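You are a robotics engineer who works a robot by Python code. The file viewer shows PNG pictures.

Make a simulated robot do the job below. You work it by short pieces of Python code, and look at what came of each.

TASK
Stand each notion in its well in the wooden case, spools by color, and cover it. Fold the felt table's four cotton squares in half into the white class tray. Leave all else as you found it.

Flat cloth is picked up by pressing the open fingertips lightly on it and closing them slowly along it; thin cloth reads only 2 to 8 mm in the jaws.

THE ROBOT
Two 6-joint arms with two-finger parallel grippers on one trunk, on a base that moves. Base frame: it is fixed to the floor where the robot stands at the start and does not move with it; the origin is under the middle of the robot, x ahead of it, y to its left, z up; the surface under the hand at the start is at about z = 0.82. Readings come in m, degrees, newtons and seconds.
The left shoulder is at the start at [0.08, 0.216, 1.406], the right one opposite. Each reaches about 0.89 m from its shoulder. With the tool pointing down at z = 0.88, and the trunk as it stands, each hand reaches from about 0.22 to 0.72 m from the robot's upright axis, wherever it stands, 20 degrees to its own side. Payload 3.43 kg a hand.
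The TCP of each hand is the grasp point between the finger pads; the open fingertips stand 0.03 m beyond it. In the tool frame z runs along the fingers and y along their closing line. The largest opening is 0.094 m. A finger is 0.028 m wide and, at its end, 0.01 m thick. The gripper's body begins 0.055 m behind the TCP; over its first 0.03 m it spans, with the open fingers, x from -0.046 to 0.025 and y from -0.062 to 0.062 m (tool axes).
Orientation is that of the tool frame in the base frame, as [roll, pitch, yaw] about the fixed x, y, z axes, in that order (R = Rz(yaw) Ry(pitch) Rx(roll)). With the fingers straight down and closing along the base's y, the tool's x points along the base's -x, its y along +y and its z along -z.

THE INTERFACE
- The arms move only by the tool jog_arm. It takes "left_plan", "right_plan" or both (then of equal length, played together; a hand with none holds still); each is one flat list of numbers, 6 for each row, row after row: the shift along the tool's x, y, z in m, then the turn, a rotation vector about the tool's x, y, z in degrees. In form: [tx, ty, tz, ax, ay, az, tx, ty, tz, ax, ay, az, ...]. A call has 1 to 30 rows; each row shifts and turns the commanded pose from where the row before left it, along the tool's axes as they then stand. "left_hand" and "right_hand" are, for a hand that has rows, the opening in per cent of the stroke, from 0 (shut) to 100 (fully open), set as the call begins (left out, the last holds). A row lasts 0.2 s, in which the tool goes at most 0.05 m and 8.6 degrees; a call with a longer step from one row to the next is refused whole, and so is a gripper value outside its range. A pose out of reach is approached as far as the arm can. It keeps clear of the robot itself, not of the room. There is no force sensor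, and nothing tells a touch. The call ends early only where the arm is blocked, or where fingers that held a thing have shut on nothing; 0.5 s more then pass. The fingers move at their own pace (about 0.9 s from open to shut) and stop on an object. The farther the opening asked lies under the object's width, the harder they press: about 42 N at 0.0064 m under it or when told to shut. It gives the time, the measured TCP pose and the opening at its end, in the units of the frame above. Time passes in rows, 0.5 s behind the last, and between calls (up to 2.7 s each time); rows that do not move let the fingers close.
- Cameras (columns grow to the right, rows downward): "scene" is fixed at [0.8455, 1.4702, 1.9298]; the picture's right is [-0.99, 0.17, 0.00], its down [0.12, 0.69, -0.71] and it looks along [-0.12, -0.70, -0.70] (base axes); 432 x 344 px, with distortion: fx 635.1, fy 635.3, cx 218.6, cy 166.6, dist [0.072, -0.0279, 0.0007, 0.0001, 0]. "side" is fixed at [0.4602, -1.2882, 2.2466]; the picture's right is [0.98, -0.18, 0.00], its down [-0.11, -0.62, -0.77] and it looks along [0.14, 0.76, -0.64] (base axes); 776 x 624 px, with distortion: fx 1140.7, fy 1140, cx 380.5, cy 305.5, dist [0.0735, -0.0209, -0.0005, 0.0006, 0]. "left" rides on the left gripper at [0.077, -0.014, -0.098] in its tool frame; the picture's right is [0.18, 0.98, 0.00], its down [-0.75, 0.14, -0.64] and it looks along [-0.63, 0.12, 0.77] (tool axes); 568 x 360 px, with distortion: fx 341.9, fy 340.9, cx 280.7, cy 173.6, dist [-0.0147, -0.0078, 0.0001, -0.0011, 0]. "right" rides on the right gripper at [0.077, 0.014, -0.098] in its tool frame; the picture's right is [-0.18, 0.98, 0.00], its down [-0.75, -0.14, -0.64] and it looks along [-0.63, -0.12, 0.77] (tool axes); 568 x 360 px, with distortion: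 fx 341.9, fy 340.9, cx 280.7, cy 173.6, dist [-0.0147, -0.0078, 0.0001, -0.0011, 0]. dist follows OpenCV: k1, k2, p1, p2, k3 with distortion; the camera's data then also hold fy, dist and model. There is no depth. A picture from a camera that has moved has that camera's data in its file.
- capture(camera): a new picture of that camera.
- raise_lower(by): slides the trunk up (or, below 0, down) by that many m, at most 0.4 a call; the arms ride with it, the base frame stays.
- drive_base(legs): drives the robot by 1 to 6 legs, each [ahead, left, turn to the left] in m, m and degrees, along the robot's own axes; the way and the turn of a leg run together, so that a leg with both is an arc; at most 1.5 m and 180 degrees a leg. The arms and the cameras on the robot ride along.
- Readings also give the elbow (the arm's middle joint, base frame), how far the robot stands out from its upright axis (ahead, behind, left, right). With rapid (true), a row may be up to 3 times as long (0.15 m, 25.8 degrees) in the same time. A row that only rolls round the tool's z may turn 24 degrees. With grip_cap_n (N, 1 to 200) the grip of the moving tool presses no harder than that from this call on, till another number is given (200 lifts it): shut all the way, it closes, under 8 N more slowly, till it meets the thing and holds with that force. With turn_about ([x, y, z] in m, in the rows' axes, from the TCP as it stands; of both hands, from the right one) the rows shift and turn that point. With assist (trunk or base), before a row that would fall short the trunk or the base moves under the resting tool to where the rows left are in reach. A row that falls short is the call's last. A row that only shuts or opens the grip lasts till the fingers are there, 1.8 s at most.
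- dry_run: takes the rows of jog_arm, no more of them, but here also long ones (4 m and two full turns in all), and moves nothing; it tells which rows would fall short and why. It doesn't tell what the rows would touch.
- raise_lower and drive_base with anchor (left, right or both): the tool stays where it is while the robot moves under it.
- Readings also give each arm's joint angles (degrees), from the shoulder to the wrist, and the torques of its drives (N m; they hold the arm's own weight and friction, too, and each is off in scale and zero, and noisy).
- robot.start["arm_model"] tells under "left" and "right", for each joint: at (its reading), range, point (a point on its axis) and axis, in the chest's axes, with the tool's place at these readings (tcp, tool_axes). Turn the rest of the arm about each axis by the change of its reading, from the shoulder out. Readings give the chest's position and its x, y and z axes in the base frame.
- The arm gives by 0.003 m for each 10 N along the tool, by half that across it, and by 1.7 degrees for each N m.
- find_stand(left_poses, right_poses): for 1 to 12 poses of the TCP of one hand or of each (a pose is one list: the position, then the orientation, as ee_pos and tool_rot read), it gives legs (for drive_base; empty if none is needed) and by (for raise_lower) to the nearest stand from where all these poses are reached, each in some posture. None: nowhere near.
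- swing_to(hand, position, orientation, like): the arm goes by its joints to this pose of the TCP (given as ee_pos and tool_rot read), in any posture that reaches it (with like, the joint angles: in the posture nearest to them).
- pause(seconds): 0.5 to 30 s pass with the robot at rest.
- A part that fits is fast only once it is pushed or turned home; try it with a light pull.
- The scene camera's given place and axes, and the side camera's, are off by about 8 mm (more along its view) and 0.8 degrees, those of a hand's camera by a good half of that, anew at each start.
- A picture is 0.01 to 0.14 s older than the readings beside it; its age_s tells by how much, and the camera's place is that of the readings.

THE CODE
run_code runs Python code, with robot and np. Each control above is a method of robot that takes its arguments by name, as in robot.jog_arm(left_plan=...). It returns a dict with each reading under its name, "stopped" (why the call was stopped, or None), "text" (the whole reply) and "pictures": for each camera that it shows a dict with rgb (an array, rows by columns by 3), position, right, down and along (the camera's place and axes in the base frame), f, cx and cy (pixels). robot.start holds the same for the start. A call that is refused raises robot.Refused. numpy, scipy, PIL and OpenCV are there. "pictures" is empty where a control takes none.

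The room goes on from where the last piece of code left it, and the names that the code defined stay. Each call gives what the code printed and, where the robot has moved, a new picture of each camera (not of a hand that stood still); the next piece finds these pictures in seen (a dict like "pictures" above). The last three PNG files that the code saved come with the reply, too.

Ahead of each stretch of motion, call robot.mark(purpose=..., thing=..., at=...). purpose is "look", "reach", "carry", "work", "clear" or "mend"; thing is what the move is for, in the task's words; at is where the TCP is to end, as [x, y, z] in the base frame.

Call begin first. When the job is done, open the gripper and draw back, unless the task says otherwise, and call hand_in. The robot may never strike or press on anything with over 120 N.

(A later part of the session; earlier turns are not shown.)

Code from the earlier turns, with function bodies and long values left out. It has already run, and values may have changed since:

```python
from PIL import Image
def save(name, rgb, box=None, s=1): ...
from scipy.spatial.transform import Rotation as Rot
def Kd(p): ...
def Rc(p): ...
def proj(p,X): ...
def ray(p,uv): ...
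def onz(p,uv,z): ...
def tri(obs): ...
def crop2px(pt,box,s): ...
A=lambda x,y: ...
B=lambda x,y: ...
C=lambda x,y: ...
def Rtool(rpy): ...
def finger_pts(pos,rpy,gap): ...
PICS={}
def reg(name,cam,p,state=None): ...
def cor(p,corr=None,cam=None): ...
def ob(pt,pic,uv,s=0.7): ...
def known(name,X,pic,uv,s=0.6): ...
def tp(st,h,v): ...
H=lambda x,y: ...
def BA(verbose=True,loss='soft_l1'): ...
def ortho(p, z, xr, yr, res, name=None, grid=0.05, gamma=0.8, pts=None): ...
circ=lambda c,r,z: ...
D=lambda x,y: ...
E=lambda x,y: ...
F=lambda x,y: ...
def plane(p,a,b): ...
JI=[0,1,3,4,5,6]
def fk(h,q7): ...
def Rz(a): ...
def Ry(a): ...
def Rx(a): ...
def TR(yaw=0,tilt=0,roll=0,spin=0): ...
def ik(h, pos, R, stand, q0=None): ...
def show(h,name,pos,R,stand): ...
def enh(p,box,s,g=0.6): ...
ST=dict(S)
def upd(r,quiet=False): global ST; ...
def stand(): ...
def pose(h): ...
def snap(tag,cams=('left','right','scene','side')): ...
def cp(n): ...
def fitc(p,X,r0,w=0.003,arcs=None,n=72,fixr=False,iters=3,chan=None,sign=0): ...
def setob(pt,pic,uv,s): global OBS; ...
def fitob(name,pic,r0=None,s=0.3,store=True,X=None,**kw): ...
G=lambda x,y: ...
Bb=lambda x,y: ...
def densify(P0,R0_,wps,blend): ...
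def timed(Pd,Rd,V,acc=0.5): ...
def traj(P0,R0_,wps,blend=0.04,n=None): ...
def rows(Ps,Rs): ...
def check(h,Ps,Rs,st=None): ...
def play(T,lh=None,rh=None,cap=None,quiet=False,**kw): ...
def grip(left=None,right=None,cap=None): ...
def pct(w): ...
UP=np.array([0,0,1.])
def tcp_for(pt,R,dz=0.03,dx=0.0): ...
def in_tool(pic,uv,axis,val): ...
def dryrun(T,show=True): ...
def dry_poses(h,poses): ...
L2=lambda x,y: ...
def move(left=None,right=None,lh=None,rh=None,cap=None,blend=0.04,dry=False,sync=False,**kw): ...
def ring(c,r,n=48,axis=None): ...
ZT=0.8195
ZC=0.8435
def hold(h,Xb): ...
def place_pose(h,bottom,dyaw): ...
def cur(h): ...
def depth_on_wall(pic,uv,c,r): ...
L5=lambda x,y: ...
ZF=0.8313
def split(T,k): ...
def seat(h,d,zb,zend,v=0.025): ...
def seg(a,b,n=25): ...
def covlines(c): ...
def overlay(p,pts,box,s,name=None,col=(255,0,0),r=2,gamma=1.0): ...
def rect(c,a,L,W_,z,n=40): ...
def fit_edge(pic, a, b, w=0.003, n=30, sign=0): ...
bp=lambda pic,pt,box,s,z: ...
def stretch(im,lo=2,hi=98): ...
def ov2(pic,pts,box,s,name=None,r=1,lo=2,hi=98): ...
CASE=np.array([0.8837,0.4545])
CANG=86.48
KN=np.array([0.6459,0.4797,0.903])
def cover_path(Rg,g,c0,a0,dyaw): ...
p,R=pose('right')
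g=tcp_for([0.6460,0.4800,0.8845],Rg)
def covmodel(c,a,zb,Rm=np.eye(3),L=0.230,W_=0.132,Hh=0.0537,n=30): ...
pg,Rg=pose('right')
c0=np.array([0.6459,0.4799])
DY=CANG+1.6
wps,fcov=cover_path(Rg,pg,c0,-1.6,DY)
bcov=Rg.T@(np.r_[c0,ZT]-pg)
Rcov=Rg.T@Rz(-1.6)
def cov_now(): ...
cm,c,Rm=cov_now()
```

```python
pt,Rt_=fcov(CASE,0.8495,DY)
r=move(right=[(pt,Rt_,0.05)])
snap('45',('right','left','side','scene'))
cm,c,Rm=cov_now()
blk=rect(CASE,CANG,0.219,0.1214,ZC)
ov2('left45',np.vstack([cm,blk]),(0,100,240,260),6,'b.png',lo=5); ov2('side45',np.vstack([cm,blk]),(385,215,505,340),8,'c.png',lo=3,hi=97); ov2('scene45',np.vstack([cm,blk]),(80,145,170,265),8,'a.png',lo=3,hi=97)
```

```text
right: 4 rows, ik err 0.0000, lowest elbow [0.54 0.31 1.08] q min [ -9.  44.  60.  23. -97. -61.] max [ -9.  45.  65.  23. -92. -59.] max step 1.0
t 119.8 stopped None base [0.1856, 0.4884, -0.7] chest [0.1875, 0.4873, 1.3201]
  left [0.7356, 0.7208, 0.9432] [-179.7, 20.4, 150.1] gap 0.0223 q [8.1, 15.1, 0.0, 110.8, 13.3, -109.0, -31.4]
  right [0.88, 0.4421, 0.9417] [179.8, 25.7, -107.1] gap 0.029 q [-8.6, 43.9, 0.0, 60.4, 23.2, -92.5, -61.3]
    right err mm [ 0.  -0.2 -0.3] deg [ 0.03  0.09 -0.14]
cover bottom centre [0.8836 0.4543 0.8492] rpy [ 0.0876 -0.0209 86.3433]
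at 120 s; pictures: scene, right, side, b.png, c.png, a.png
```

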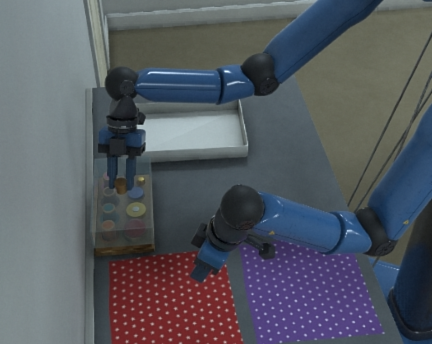

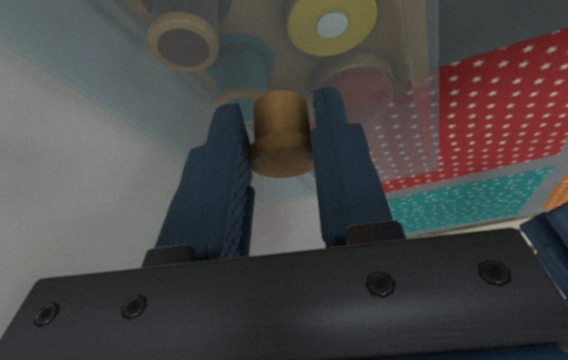

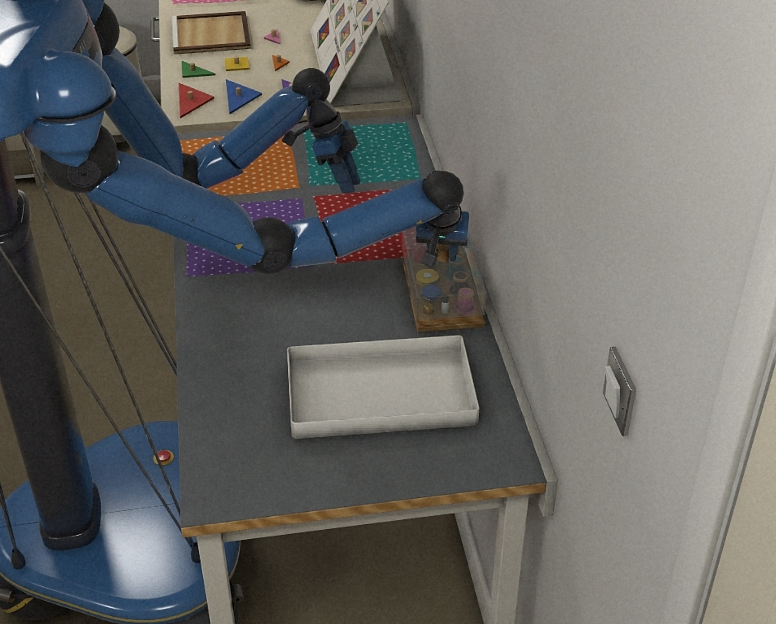

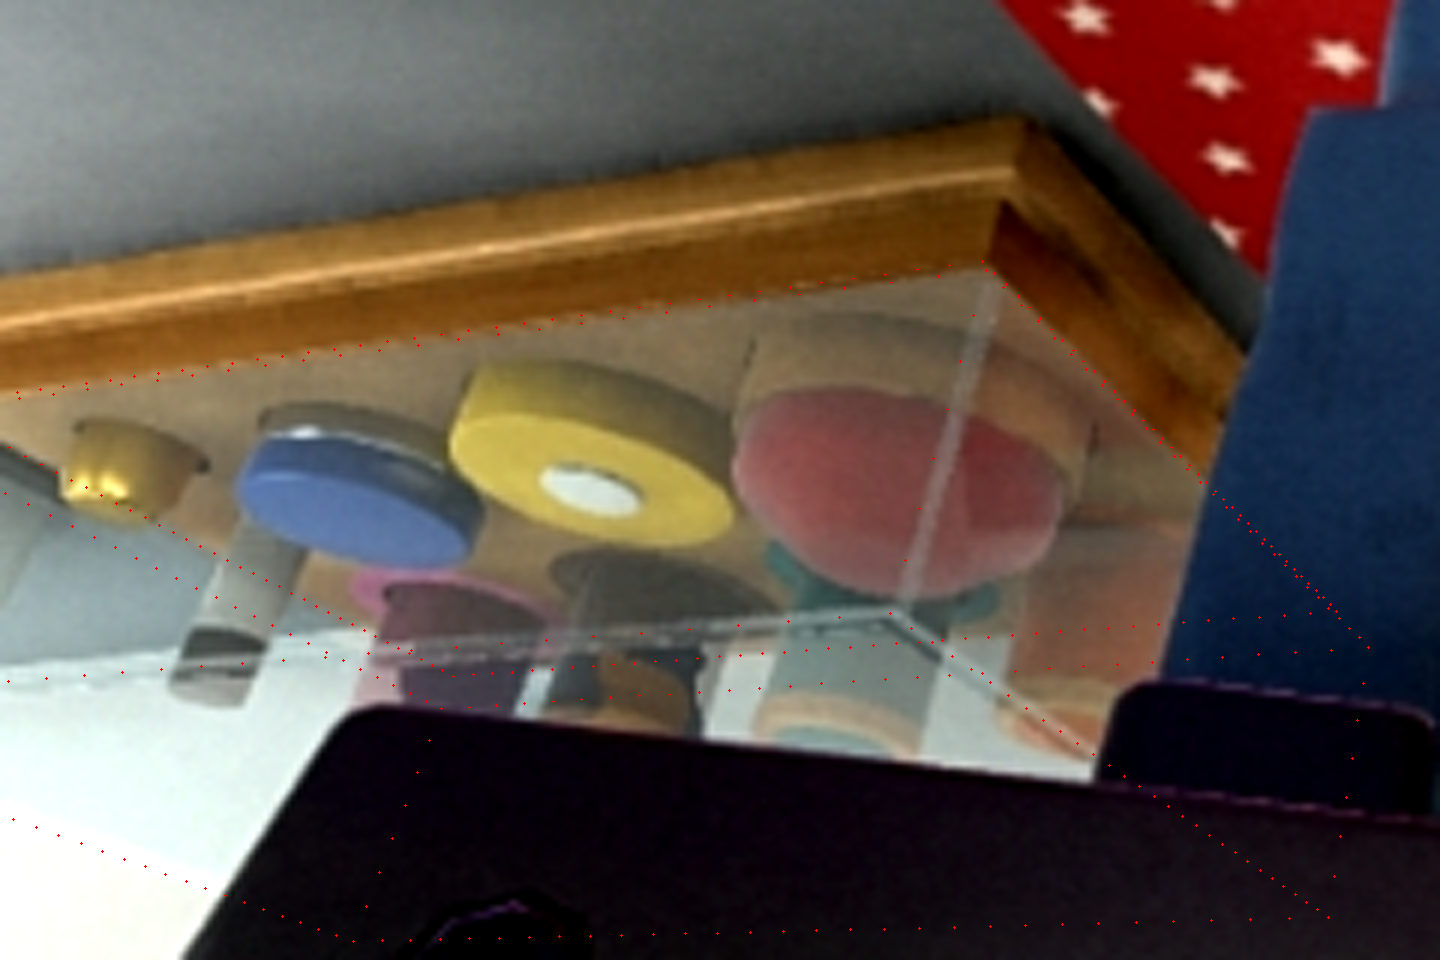

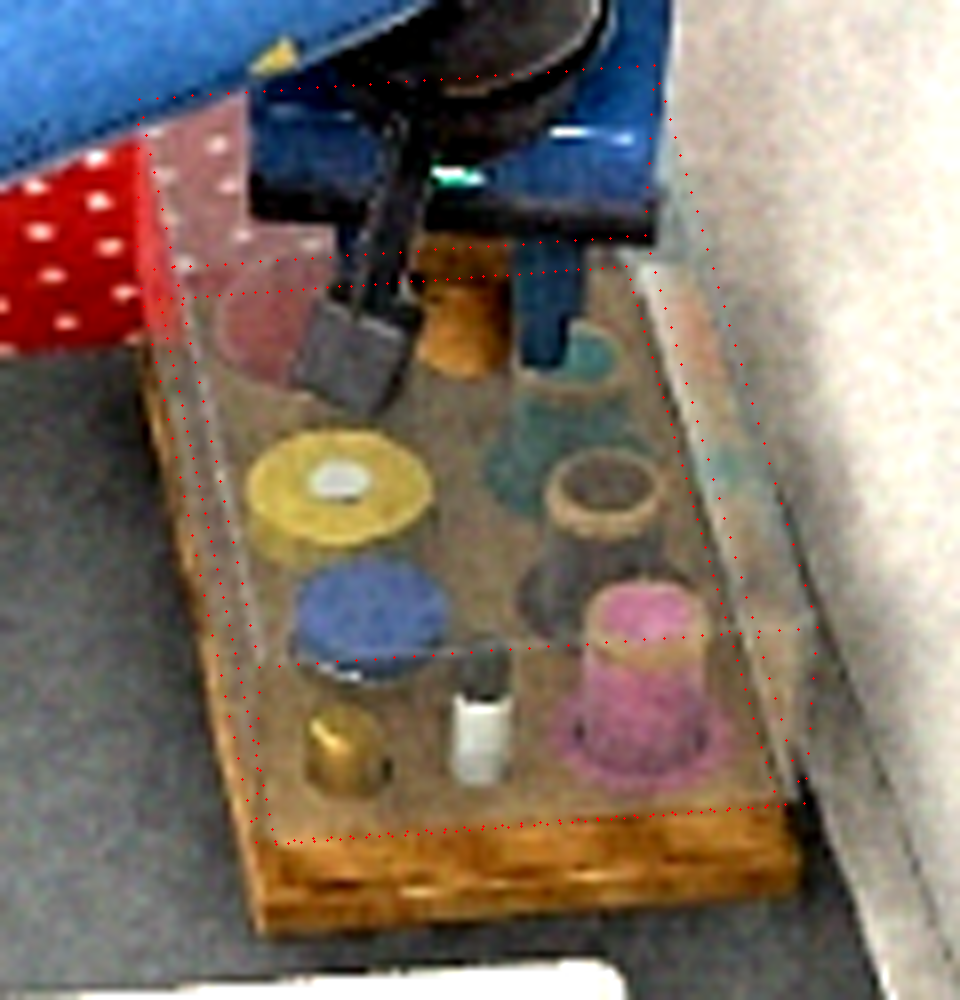

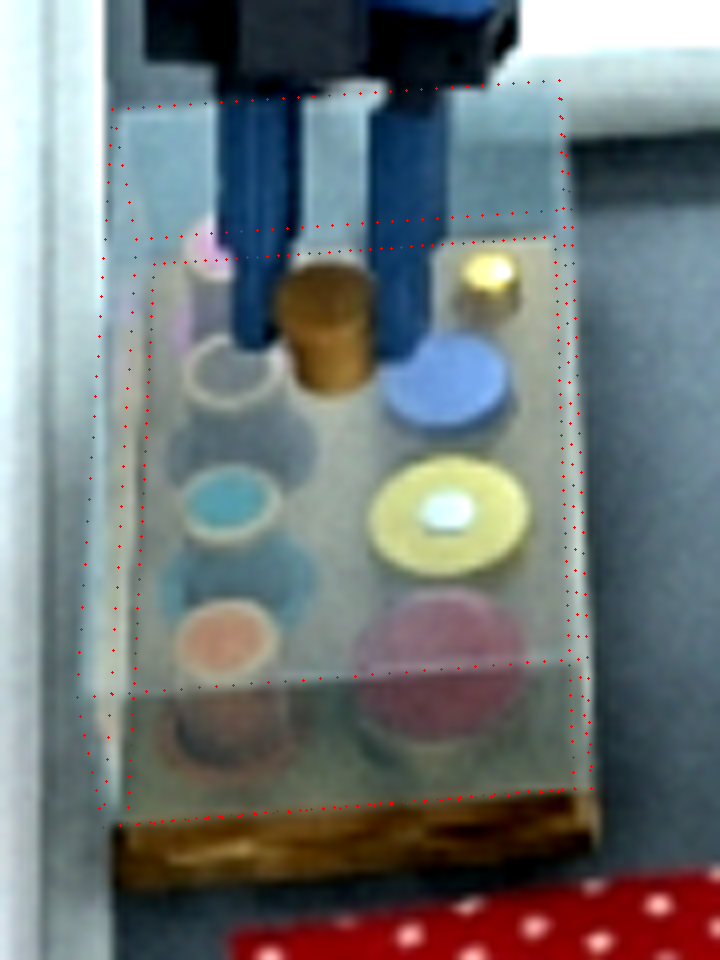

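```python
p,R=pose('right')
r=move(right=[(p+np.array([0.0001,0.0002,0.8316-c[2]]),Rz(0.1)@R,0.02)])
print(ST['right_joint torques'])
snap('46',('right','left','side','scene'))
cm,c,Rm=cov_now()
ov2('left46',np.vstack([cm]),(0,100,240,260),6,'b.png',lo=5); ov2('side46',np.vstack([cm]),(385,215,505,340),8,'c.png',lo=3,hi=97)
```

```text
right: 5 rows, ik err 0.0000, lowest elbow [0.54 0.31 1.08] q min [ -9.  44.  58.  23. -92. -62.] max [ -9.  44.  60.  23. -90. -61.] max step 1.0
t 121.1 stopped None base [0.1856, 0.4884, -0.7] chest [0.1877, 0.4874, 1.3201]
  left [0.7357, 0.7209, 0.9431] [-179.7, 20.4, 150.2] gap 0.0223 q [8.1, 15.1, 0.0, 110.8, 13.3, -109.0, -31.4]
  right [0.8796, 0.4423, 0.9244] [179.9, 25.8, -106.9] gap 0.029 q [-8.6, 43.3, 0.0, 58.4, 23.2, -90.1, -62.4]
    right err mm [-0.5  0.   0.3] deg [ 0.07 -0.12  0.06]
[-0.12, 22.28, 0.25, 7.5, 0.65, 0.24, 0.17]
cover bottom centre [0.8834 0.4546 0.8319] rpy [-0.0232 -0.0973 86.5   ]
at 121 s; pictures: scene, right, side, b.png, c.png
```

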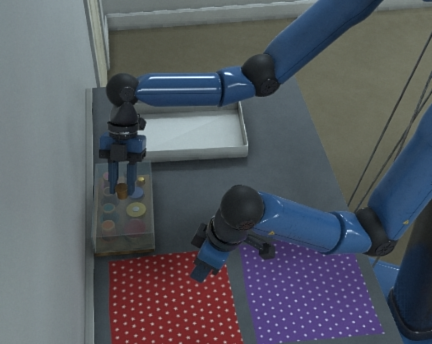

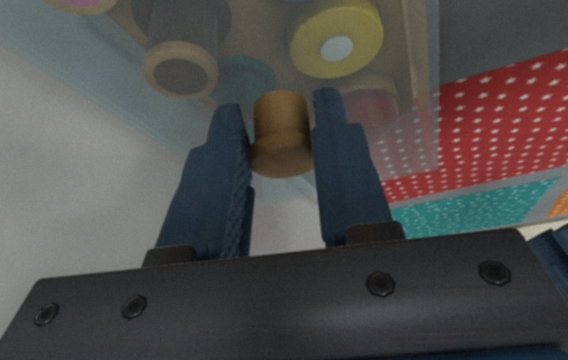

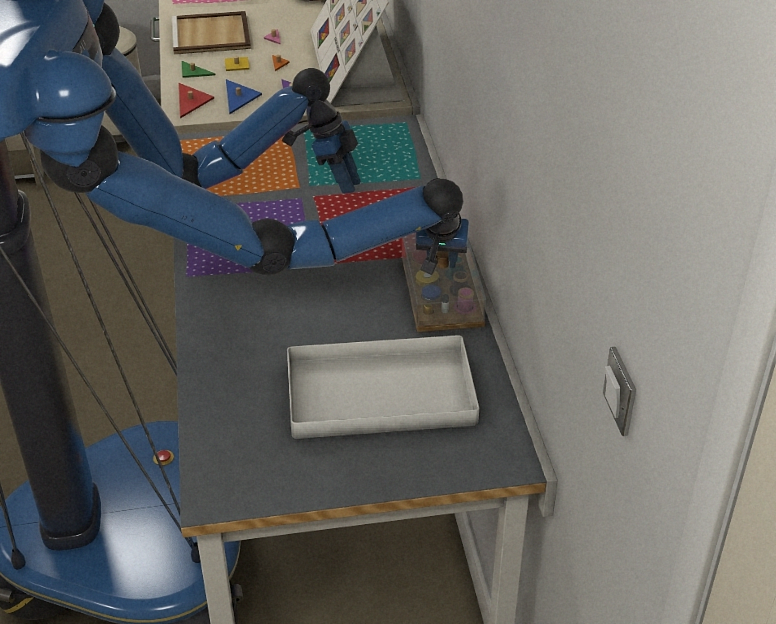

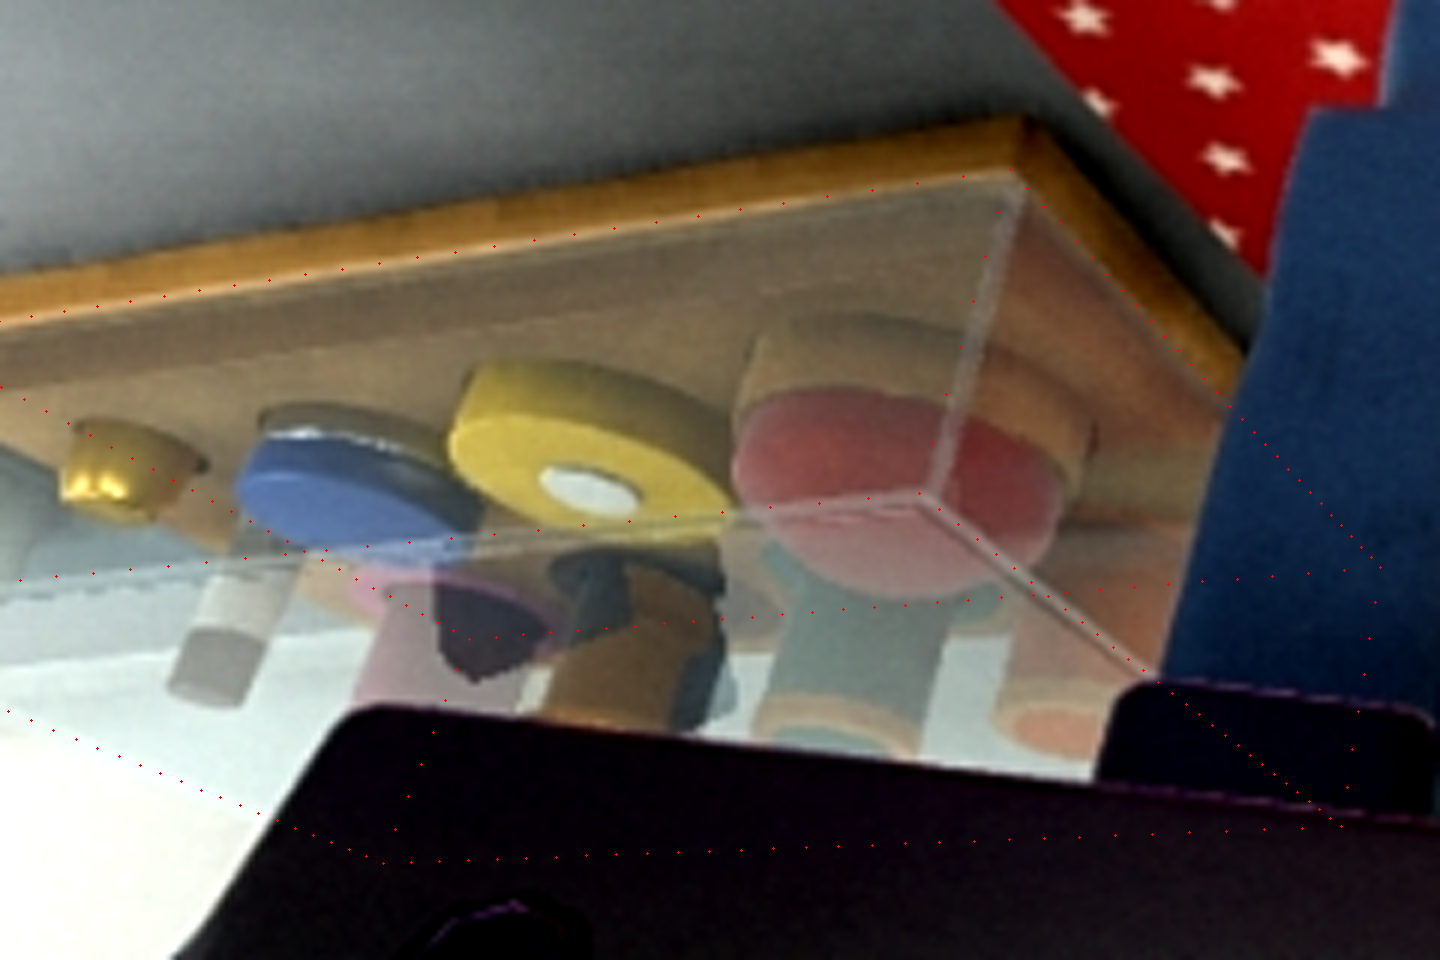

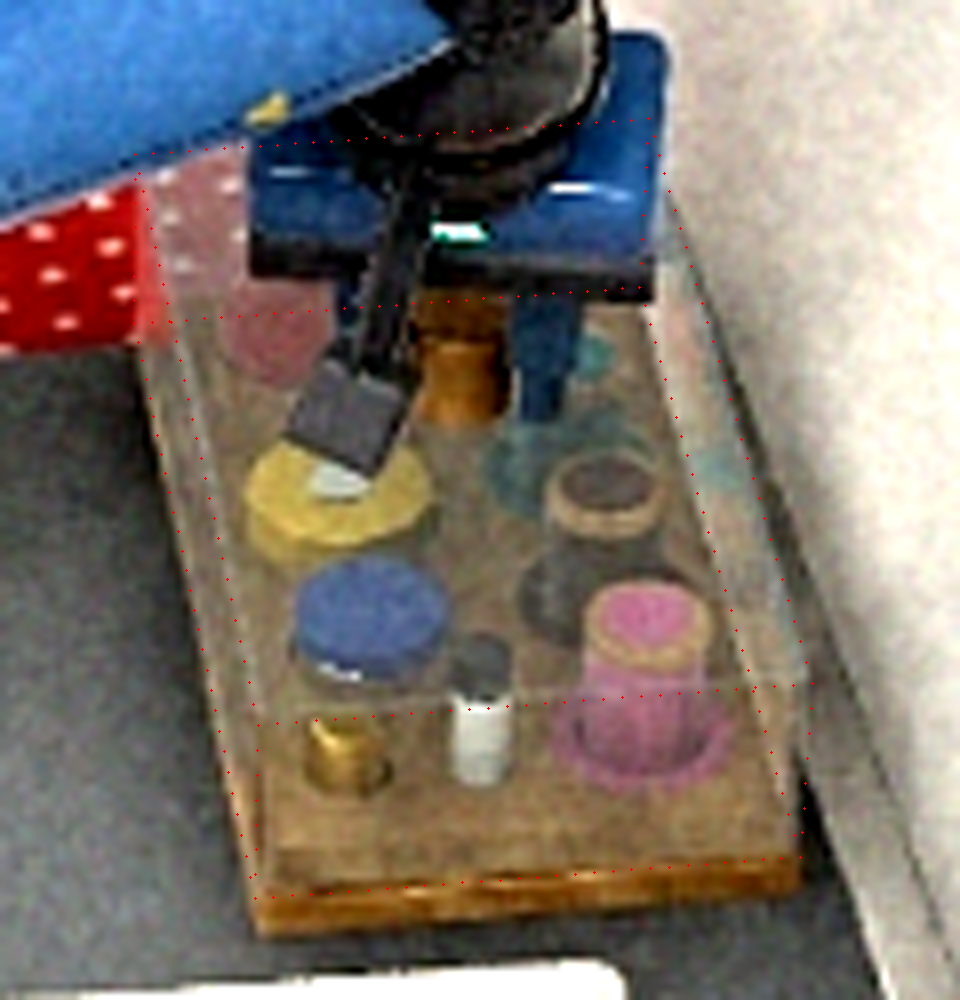

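```python
p,R=pose('right')
robot.mark(purpose='clear',thing='cover',at=[float(x) for x in p+0.05*UP])
r=grip(right=pct(0.045))
snap('47')
ortho(cp('side4'if 'side4' in PICS else 'side2'),0.82,(0.33,1.0),(0.53,1.2),0.0006,'a.png')
ortho(cp('side41'),0.8587,(0.50,0.93),(0.04,0.35),0.0004,'b.png',grid=0.02)
overlay(cp('side20'),None,(0,380,280,624),4.5,'c.png',gamma=.7)
```

```text
t 122.2 stopped None base [0.1856, 0.4884, -0.7] chest [0.1871, 0.4874, 1.3201]
  left [0.7353, 0.7208, 0.9432] [-179.7, 20.4, 150.1] gap 0.0223 q [8.1, 15.1, 0.0, 110.7, 13.3, -109.0, -31.4]
  right [0.8792, 0.4425, 0.925] [179.9, 25.8, -106.9] gap 0.0451 q [-8.7, 43.3, 0.0, 58.3, 23.2, -90.1, -62.4]
    right err mm [-0.4  0.2  0.6] deg [0. 0. 0.]
at 122 s; pictures: scene, right, side, a.png, b.png, c.png
```

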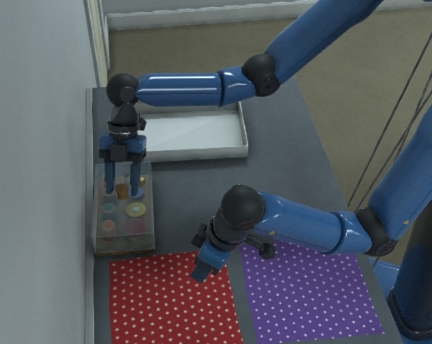

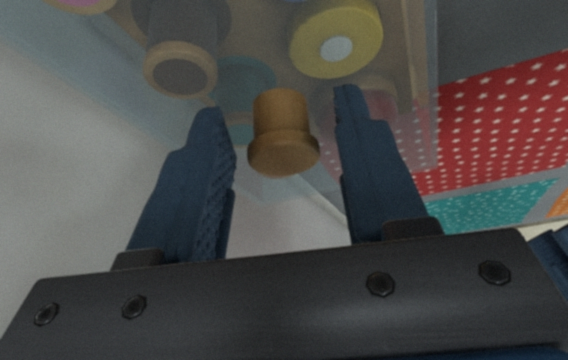

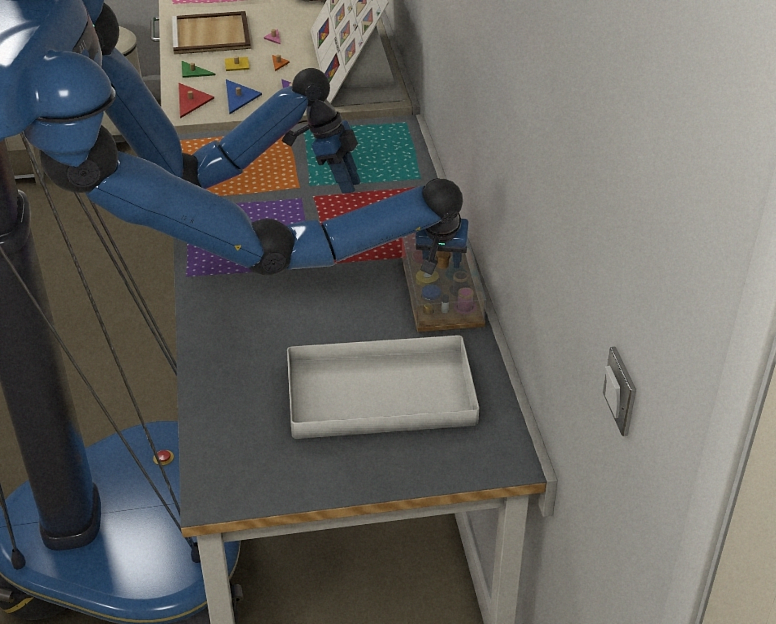

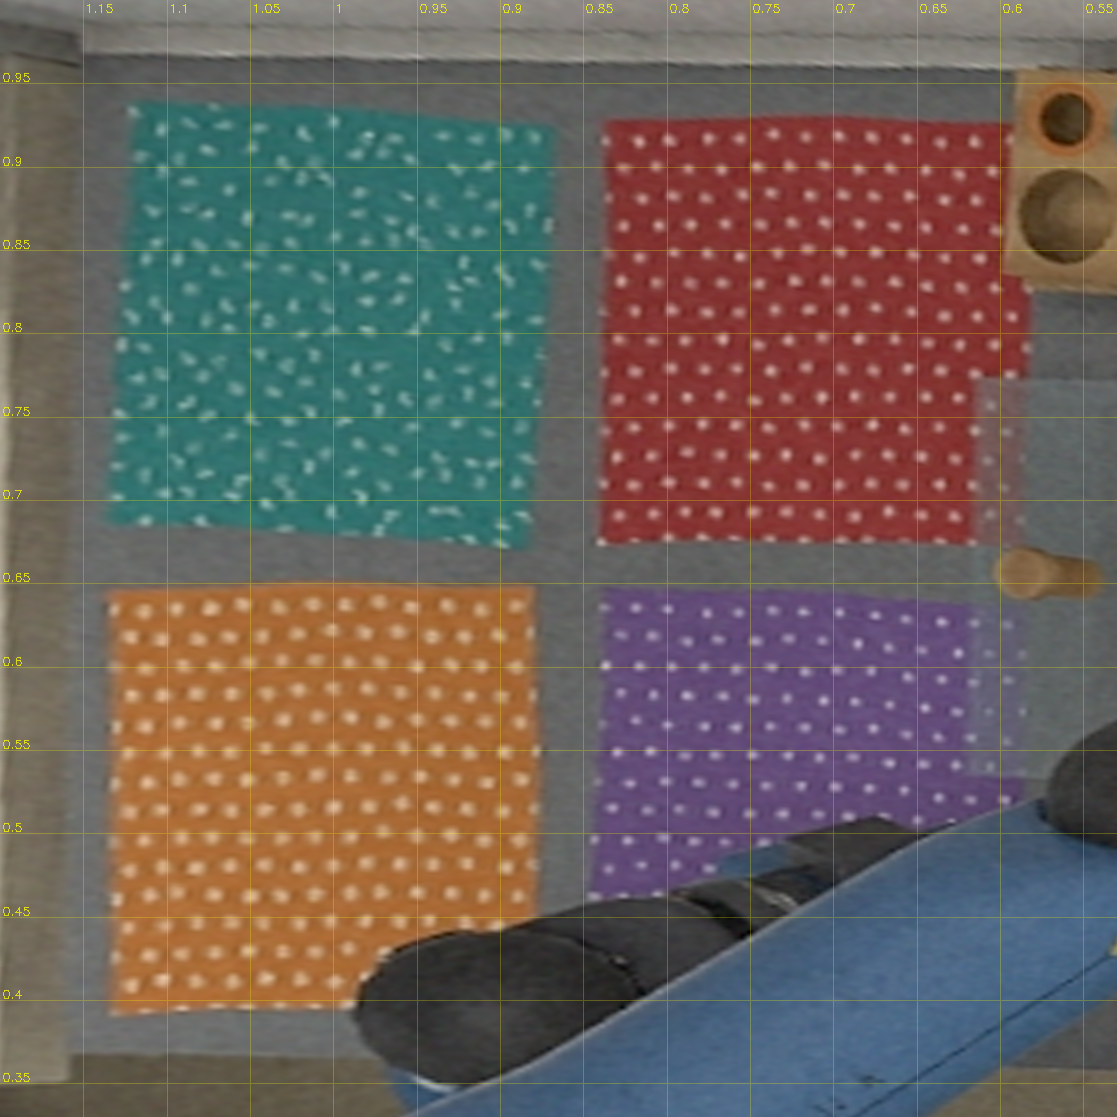

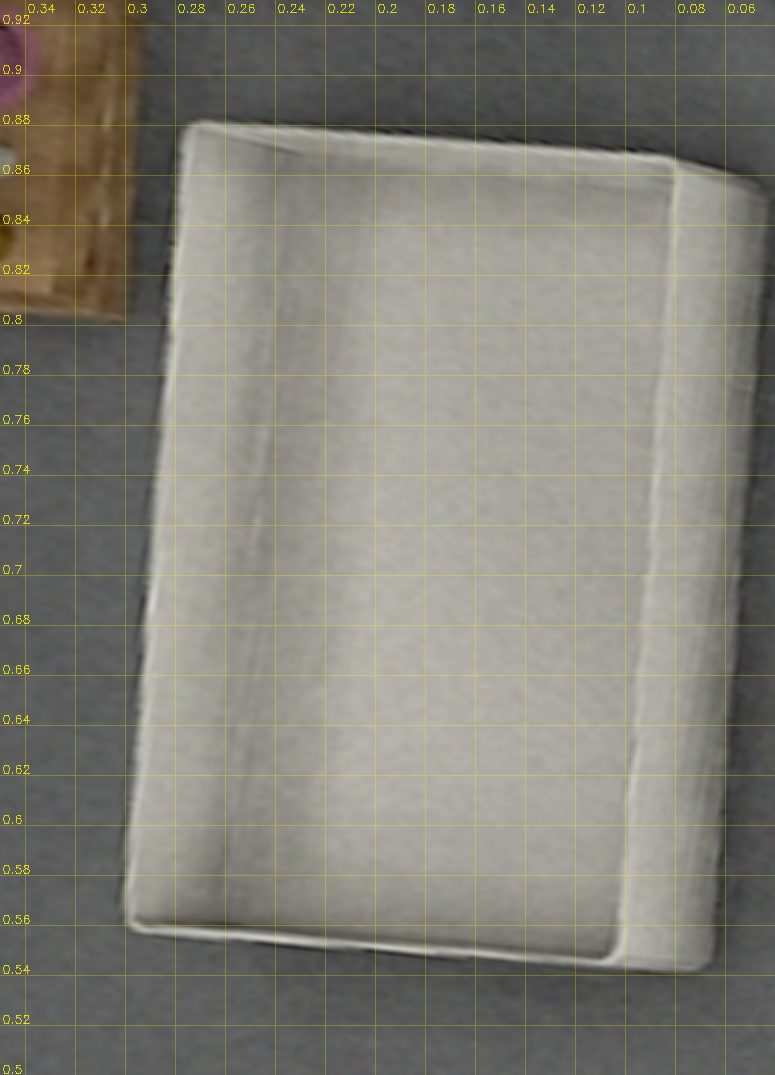

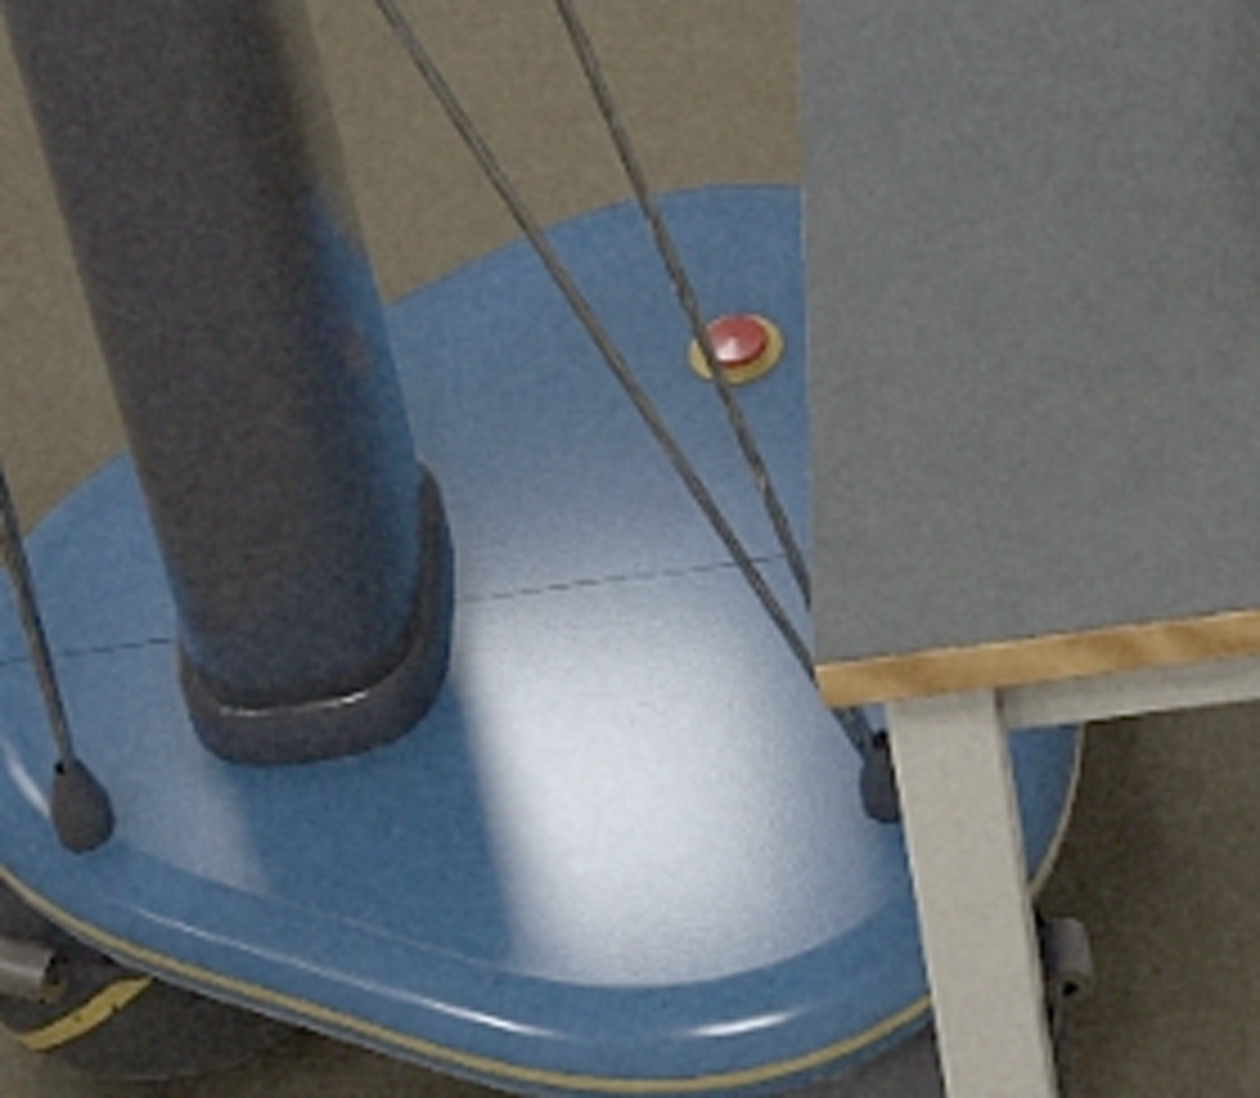

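```python
def relcam(pic,b):  # camera expressed in the robot's own frame, b=(x,y,heading)
    p=dict(cp(pic)); Rb_=Rz(b[2]); p['position']=Rb_.T@(p['position']-np.array([b[0],b[1],0]))
    for k in('right','down','along'): p[k]=Rb_.T@p[k]
    return p
b0=(0,0,0); b1=(0.187,0.4873,-0.35)
Cc=lambda x,y: crop2px((x,y),(0,380),4.5)
sd1=relcam('side20',b1); sc0=relcam('scene0',b0); sd0=relcam('side0',b0); sc1=relcam('scene1',b1); sd11=relcam('side1',b1)
es,e=tri([(sd1,Cc(737,338)),(sc0,D(314,915))]); print('estop',es,e); zb=es[2]-0.015
print('outline near',onz(sd1,[Cc(*x) for x in [(0,880),(160,975),(400,1040),(640,1090),(800,1070),(930,1003),(1035,885),(1080,740)]],zb-0.03).round(3))
print('outline far',onz(sd1,[Cc(*x) for x in [(25,535),(130,452),(390,303),(560,215),(720,185),(800,185)]],zb-0.01).round(3))
print('anchors',onz(sd1,[Cc(882,738),Cc(65,765)],zb+0.035).round(3))
E2=lambda x,y: crop2px((x,y),(0,0),2.2)
aF=onz(sd1,Cc(882,738),zb+0.035); aL=aF*np.array([1,-1,1])
n1,c1=plane(sd11,E2(0,497),E2(428,1195)); n2,c2=plane(sd11,E2(20,172),E2(400,1135)); n3,c3=plane(sd11,E2(140,325),E2(388,808)); n4,c4=plane(sd11,E2(168,345),E2(388,790))
M=np.array([1,-1,1.])
for nm,(na,ca),(nb,cb) in (('1-3',(n1,c1),(n3*M,c3)),('1-4',(n1,c1),(n4*M,c4)),('2-3',(n2,c2),(n3*M,c3)),('2-4',(n2,c2),(n4*M,c4))):
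    print(nm,[np.linalg.solve(np.array([na[:2],nb[:2]]),np.array([ca-na[2]*z,cb-nb[2]*z])).round(3).tolist() for z in (0.3,0.72,0.82,1.1,1.4)])
```

```text
estop [0.0851 0.1459 0.2765] [0.0009, 0.0009]
outline near [[-0.271 -0.104  0.231]
 [-0.193 -0.173  0.231]
 [-0.082 -0.23   0.231]
 [ 0.028 -0.277  0.231]
 [ 0.1   -0.279  0.231]
 [ 0.161 -0.253  0.231]
 [ 0.213 -0.194  0.231]
 [ 0.241 -0.111  0.231]]
outline far [[-0.273  0.097  0.251]
 [-0.226  0.145  0.251]
 [-0.099  0.228  0.251]
 [-0.011  0.279  0.251]
 [ 0.075  0.287  0.251]
 [ 0.117  0.279  0.251]]
anchors [[ 0.149 -0.146  0.296]
 [-0.23  -0.094  0.296]]
1-3 [[0.18, -0.229], [0.075, -0.241], [0.05, -0.243], [-0.02, -0.251], [-0.095, -0.259]]
1-4 [[0.184, -0.239], [0.082, -0.257], [0.058, -0.262], [-0.011, -0.274], [-0.084, -0.286]]
2-3 [[0.171, -0.26], [0.094, -0.176], [0.075, -0.156], [0.024, -0.101], [-0.031, -0.041]]
2-4 [[0.174, -0.274], [0.099, -0.196], [0.081, -0.178], [0.03, -0.126], [-0.024, -0.071]]
at 122 s; pictures: none, as the robot has not moved
```

```python
CL={'purple':np.array([[0.3812,0.5959],[0.6354,0.5842],[0.6472,0.8388],[0.393,0.849]]),
    'red':np.array([[0.672,0.587],[0.9253,0.585],[0.9274,0.8376],[0.6724,0.8412]]),
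    'orange':np.array([[0.393,0.878],[0.6478,0.880],[0.6454,1.1358],[0.391,1.1346]]),
    'teal':np.array([[0.6706,0.8826],[0.9238,0.8676],[0.940,1.122],[0.6862,1.1364]])}
def cloth_line(k):
    c=CL[k]; a=(c[0]+c[1])/2; b=(c[2]+c[3])/2; d=b-a
    return (a+b)/2,np.degrees(np.arctan2(d[1],d[0]))
TC=np.array([0.7121,0.1894]); TA=-4.2; TU=Rz(TA)[:2,0]; TV=Rz(TA)[:2,1]; ZTR=0.8222
HS=0.097
def pair(c,ang,ztip,roll=0,hs=None):
    # c: centre of the two fingertips' line, ang: direction from the right hand to the left one
    hs=HS if hs is None else hs; u=Rz(ang)[:,0]; R=TR(ang,0,roll); c=np.r_[c[:2],ztip]
    return {'left':(tcp_for(c+hs*u,R),R),'right':(tcp_for(c-hs*u,R),R)}
def xf(pose_,a,b):
    # pose given at stand a -> same pose relative to the robot at stand b
    Rr=Rz(b[2]-a[2]); return Rr@(pose_[0]-np.array([a[0],a[1],a[3]]))+np.array([b[0],b[1],b[3]]),Rr@pose_[1]
def segdist(a,b,c,d):
    t=np.linspace(0,1,25)[:,None]; A_=a+(b-a)*t; B2=c+(d-c)*t
    return np.linalg.norm(A_[:,None]-B2[None],axis=2).min()
def report(name,pr,st):
    out={}
    for h in('left','right'):
        q,e,el,wr,sh=ik(h,*pr[h],st); out[h]=(q,e,el,wr,sh)
    L_,R_=out['left'],out['right']
    cl=min(segdist(L_[2],L_[3],R_[3],pr['right'][0]-0.06*pr['right'][1][:,2]),segdist(R_[2],R_[3],L_[3],pr['left'][0]),segdist(L_[2],L_[3],R_[2],R_[3]))
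    print(f'{name:12s} L',L_[0][JI].round(0),'%.3f'%L_[1],' R',R_[0][JI].round(0),'%.3f'%R_[1],' axis gap %.3f'%cl)
for k in CL: print(k,cloth_line(k))
STD={'purple':(0.08,0.67,0,1.44),'red':(0.19,0.70,0,1.44),'orange':(0.08,0.80,20,1.44),'teal':(0.19,0.755,15,1.33)}
for k in CL:
    c,a=cloth_line(k); report(k,pair(c,a,0.818),STD[k]); report(k+' up',pair(c,a,0.93),STD[k])
for TS in [(0.17,0.41,-40,1.44),(0.18,0.44,-40,1.44),(0.18,0.44,-48,1.44)]:
    print(TS)
    report('carry',pair(TC-0.07*TV,TA,1.005),TS); report('touch',pair(TC-0.07*TV,TA,0.93),TS)
    report('mid',pair(TC,TA,0.875),TS); report('end',pair(TC+0.046*TV,TA,0.835),TS); report('end roll',pair(TC+0.046*TV,TA,0.835,roll=-12),TS)
print(pair(TC,TA,0.835,roll=-12)['left'][1][:,2])
```

```text
purple (array([0.5142, 0.717 ]), np.float64(87.33857053827091))
red (array([0.7993, 0.7127]), np.float64(89.717367231739))
orange (array([0.5193, 1.0071]), np.float64(90.49198913682115))
teal (array([0.8051, 1.0021]), np.float64(86.41945424834628))
purple       L [-11.   2.  90.   0. -92.  99.] 0.000  R [-25.   5.  86.   0. -91. -62.] 0.000  axis gap 0.194
purple up    L [ -11.    3.  109.    0. -112.   99.] 0.000  R [ -25.    7.  105.    0. -111.  -62.] 0.000  axis gap 0.194
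red          L [-11.  36.  40.   0. -76. 101.] 0.000  R [-14.  37.  37.   0. -74. -76.] 0.000  axis gap 0.194
red up       L [-11.  32.  68.   0. -99. 101.] 0.000  R [-14.  32.  66.   0. -99. -76.] 0.000  axis gap 0.194
orange       L [-10.  15.  74.   0. -88.  81.] 0.000  R [-24.   9.  82.   0. -91. -46.] 0.000  axis gap 0.191
orange up    L [ -10.   15.   93.    0. -108.   81.] 0.000  R [ -24.   10.  101.    0. -110.  -46.] 0.000  axis gap 0.191
teal         L [ -4.  49.  35.   0. -84.  76.] 0.000  R [-20.  41.  51.   0. -92. -51.] 0.000  axis gap 0.188
teal up      L [  -4.   48.   57.    0. -105.   76.] 0.000  R [ -20.   43.   68.    0. -110.  -51.] 0.000  axis gap 0.188
(0.17, 0.41, -40, 1.44)
carry        L [  -3.   44.   58.    0. -103.   39.] 0.000  R [ -33.   31.   83.    0. -114.   -3.] 0.000  axis gap 0.123
touch        L [ -3.  45.  44.   0. -89.  39.] 0.000  R [ -33.   28.   73.    0. -101.   -3.] 0.000  axis gap 0.124
mid          L [  2.  36.  50.   0. -86.  34.] 0.000  R [-40.  28.  63.   0. -91.   5.] 0.000  axis gap 0.111
end          L [  6.  32.  50.   0. -82.  30.] 0.000  R [-45.  31.  51.   0. -82.  10.] 0.000  axis gap 0.105
end roll     L [ 11.  27.  57.  11. -79.  23.] 0.000  R [-50.  34.  45. -12. -82.  17.] 0.000  axis gap 0.090
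(0.18, 0.44, -40, 1.44)
carry        L [  -6.   48.   52.    0. -100.   42.] 0.000  R [ -29.   30.   84.    0. -114.   -7.] 0.000  axis gap 0.130
touch        L [ -6.  49.  35.   0. -84.  42.] 0.000  R [ -29.   27.   75.    0. -102.   -7.] 0.000  axis gap 0.133
mid          L [ -1.  39.  45.   0. -84.  37.] 0.000  R [-37.  26.  66.   0. -93.   1.] 0.000  axis gap 0.121
end          L [  3.  34.  46.   0. -80.  33.] 0.000  R [-42.  28.  56.   0. -84.   6.] 0.000  axis gap 0.115
end roll     L [  8.  29.  55.  11. -78.  26.] 0.000  R [-47.  30.  52. -12. -84.  13.] 0.000  axis gap 0.100
(0.18, 0.44, -48, 1.44)
carry        L [   3.   41.   64.    0. -105.   41.] 0.000  R [ -36.   35.   75.    0. -110.   -7.] 0.000  axis gap 0.127
touch        L [  3.  40.  52.   0. -93.  41.] 0.000  R [-36.  33.  65.   0. -98.  -7.] 0.000  axis gap 0.128
mid          L [  8.  32.  58.   0. -89.  35.] 0.000  R [-44.  33.  56.   0. -88.  -0.] 0.000  axis gap 0.114
end          L [ 13.  28.  57.   0. -85.  31.] 0.000  R [-49.  36.  43.   0. -79.   5.] 0.000  axis gap 0.106
end roll     L [ 18.  23.  64.  11. -81.  25.] 0.000  R [-54.  38.  38. -12. -78.  13.] 0.000  axis gap 0.091
[-0.0152 -0.2074 -0.9781]
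at 122 s; pictures: none, as the robot has not moved
```

```python
def drive_to(*targets,**kw):
    x,y,a,_=stand(); legs=[]
    for tx,ty,ta in targets:
        d=Rz(a).T@np.array([tx-x,ty-y,0]); th_=np.radians(ta-a)
        if abs(th_)>1e-3:   # the way and the turn run together as an arc
            Vm=np.array([[np.sin(th_),-(1-np.cos(th_))],[1-np.cos(th_),np.sin(th_)]])/th_; d2=np.linalg.solve(Vm,d[:2])
        else: d2=d[:2]
        legs.append([float(d2[0]),float(d2[1]),float(ta-a)]); x,y,a=tx,ty,ta
    print('legs',np.round(legs,3).tolist())
    r=upd(robot.drive_base(legs=legs,**kw)); print('stand',np.round(stand(),3),r['stands out'])
    for l in r['text'].split('\n'):
        if 'bump' in l or 'block' in l or 'short' in l: print('!!',l)
    return r
p,R=pose('right')
robot.mark(purpose='clear',thing='cover',at=[float(x) for x in p+0.12*UP])
r=upd(robot.raise_lower(by=0.12))
c,a=cloth_line('purple'); pr=pair(c,a,0.875)
robot.mark(purpose='reach',thing='purple cotton square',at=[float(x) for x in pair(c,a,0.818)['right'][0]])
drive_to(STD['purple'][:3])
T=move(left=[pr['left']],right=[pr['right']],sync=True,dry=True)
```

```text
t 124.2 stopped None base [0.1856, 0.4884, -0.7] chest [0.1873, 0.4874, 1.4401]
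  left [0.7357, 0.7213, 1.0625] [-179.7, 20.4, 150.2] gap 0.0223 q [8.1, 15.1, 0.0, 110.6, 13.3, -108.9, -31.5]
  right [0.8798, 0.4424, 1.0442] [179.9, 25.8, -107.0] gap 0.0451 q [-8.6, 43.4, 0.0, 58.0, 23.2, -89.9, -62.5]
legs [[-0.108, 0.182, 0.349]]
t 126.8 stopped None base [0.0814, 0.6674, 0.3] chest [0.0793, 0.6671, 1.4402]
  left [0.6261, 0.9044, 1.0633] [-179.8, 20.3, 150.5] gap 0.0223 q [8.0, 15.1, 0.0, 110.7, 13.1, -109.1, -31.4]
  right [0.7719, 0.627, 1.0451] [179.9, 25.7, -106.5] gap 0.0451 q [-8.7, 43.4, 0.0, 58.2, 23.2, -90.1, -62.4]
stand [0.079 0.667 0.063 1.44 ] [0.74, 0.37, 0.36, 0.36]
left: 18 rows, ik err 0.0001, lowest elbow [0.21 0.87 1.08] q min [ -11.    2.  100.   -2. -109.  -31.] max [   8.   15.  112.   13. -102.   98.] max step 8.0
right: 18 rows, ik err 0.0000, lowest elbow [0.22 0.48 1.08] q min [ -26.    5.   58.    0. -102.  -63.] max [ -9.  43.  96.  23. -90. -62.] max step 4.0
every row is in reach
at 127 s; pictures: scene, right, left, side
```

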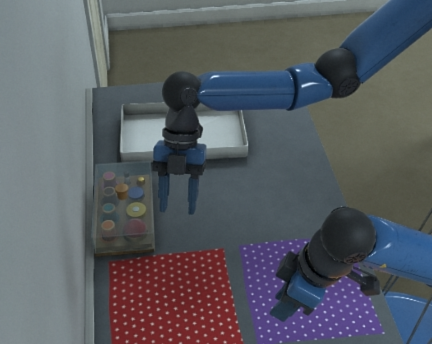

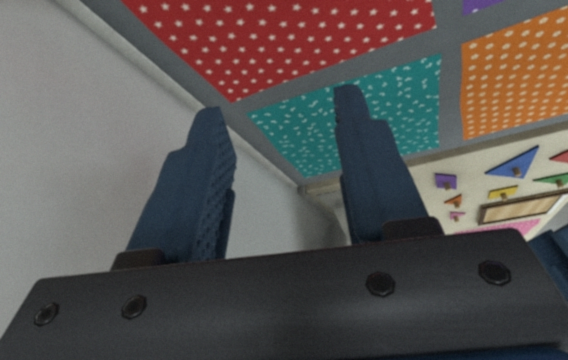

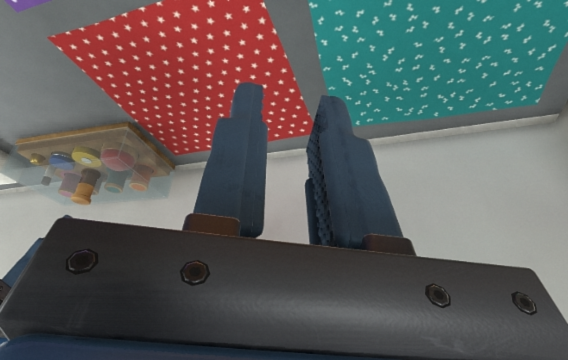

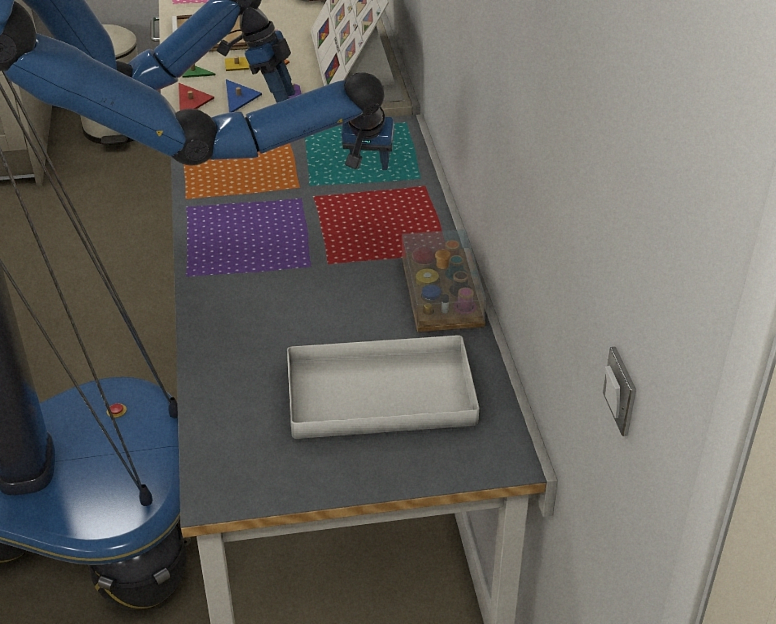

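```python
snap('48')
r=move(left=[pr['left']],right=[pr['right']],sync=True,lh=pct(0.044),rh=pct(0.044))
snap('49')
def cloth_pts(k,z=0.820):
    c=CL[k]; P3=[np.r_[x,z] for x in c]
    return np.vstack([seg(P3[i],P3[(i+1)%4],20) for i in range(4)]+[seg((P3[0]+P3[1])/2,(P3[2]+P3[3])/2,30)])
cpts=cloth_pts('purple')
i1=overlay(cp('right49'),cpts,(0,0,568,260),2.4,gamma=.8); i2=overlay(cp('left49'),cpts,(0,0,568,260),2.4,gamma=.8)
Image.fromarray(np.vstack([i1,i2])).save('a.png')
allp=np.vstack([cloth_pts(k) for k in CL])
i1=overlay(cp('right48'),allp,(0,0,568,260),2.4,gamma=.8); i2=overlay(cp('left48'),allp,(0,0,568,260),2.4,gamma=.8)
Image.fromarray(np.vstack([i1,i2])).save('b.png')
print(ST['left_joint torques'],ST['right_joint torques'])
```

```text
left: 18 rows, ik err 0.0001, lowest elbow [0.21 0.87 1.08] q min [ -11.    2.  100.   -2. -109.  -31.] max [   8.   15.  112.   13. -102.   98.] max step 8.0
right: 18 rows, ik err 0.0000, lowest elbow [0.22 0.48 1.08] q min [ -26.    5.   58.    0. -102.  -63.] max [ -9.  43.  96.  23. -90. -62.] max step 4.0
t 130.9 stopped None base [0.0815, 0.6671, 0.2] chest [0.0797, 0.6659, 1.4401]
  left [0.5189, 0.8132, 0.9049] [180.0, 0.2, -92.5] gap 0.0444 q [-10.9, 1.7, 0.0, 100.5, -0.2, -102.2, 98.3]
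  right [0.5101, 0.6196, 0.905] [180.0, 0.3, -92.7] gap 0.0451 q [-25.6, 5.2, 0.0, 96.4, 0.3, -101.4, -61.6]
    left err mm [ 0.2 -0.7 -0.1] deg [ 0.2  -0.01  0.16]
    right err mm [ 0.4 -0.5  0. ] deg [ 0.3  -0.01 -0.04]
[-0.57, 10.97, -0.57, 6.04, 0.2, -0.11, -0.2] [0.23, 10.6, 0.02, 6.62, -0.07, -0.01, 0.09]
at 131 s; pictures: scene, right, left, side, a.png, b.png
```

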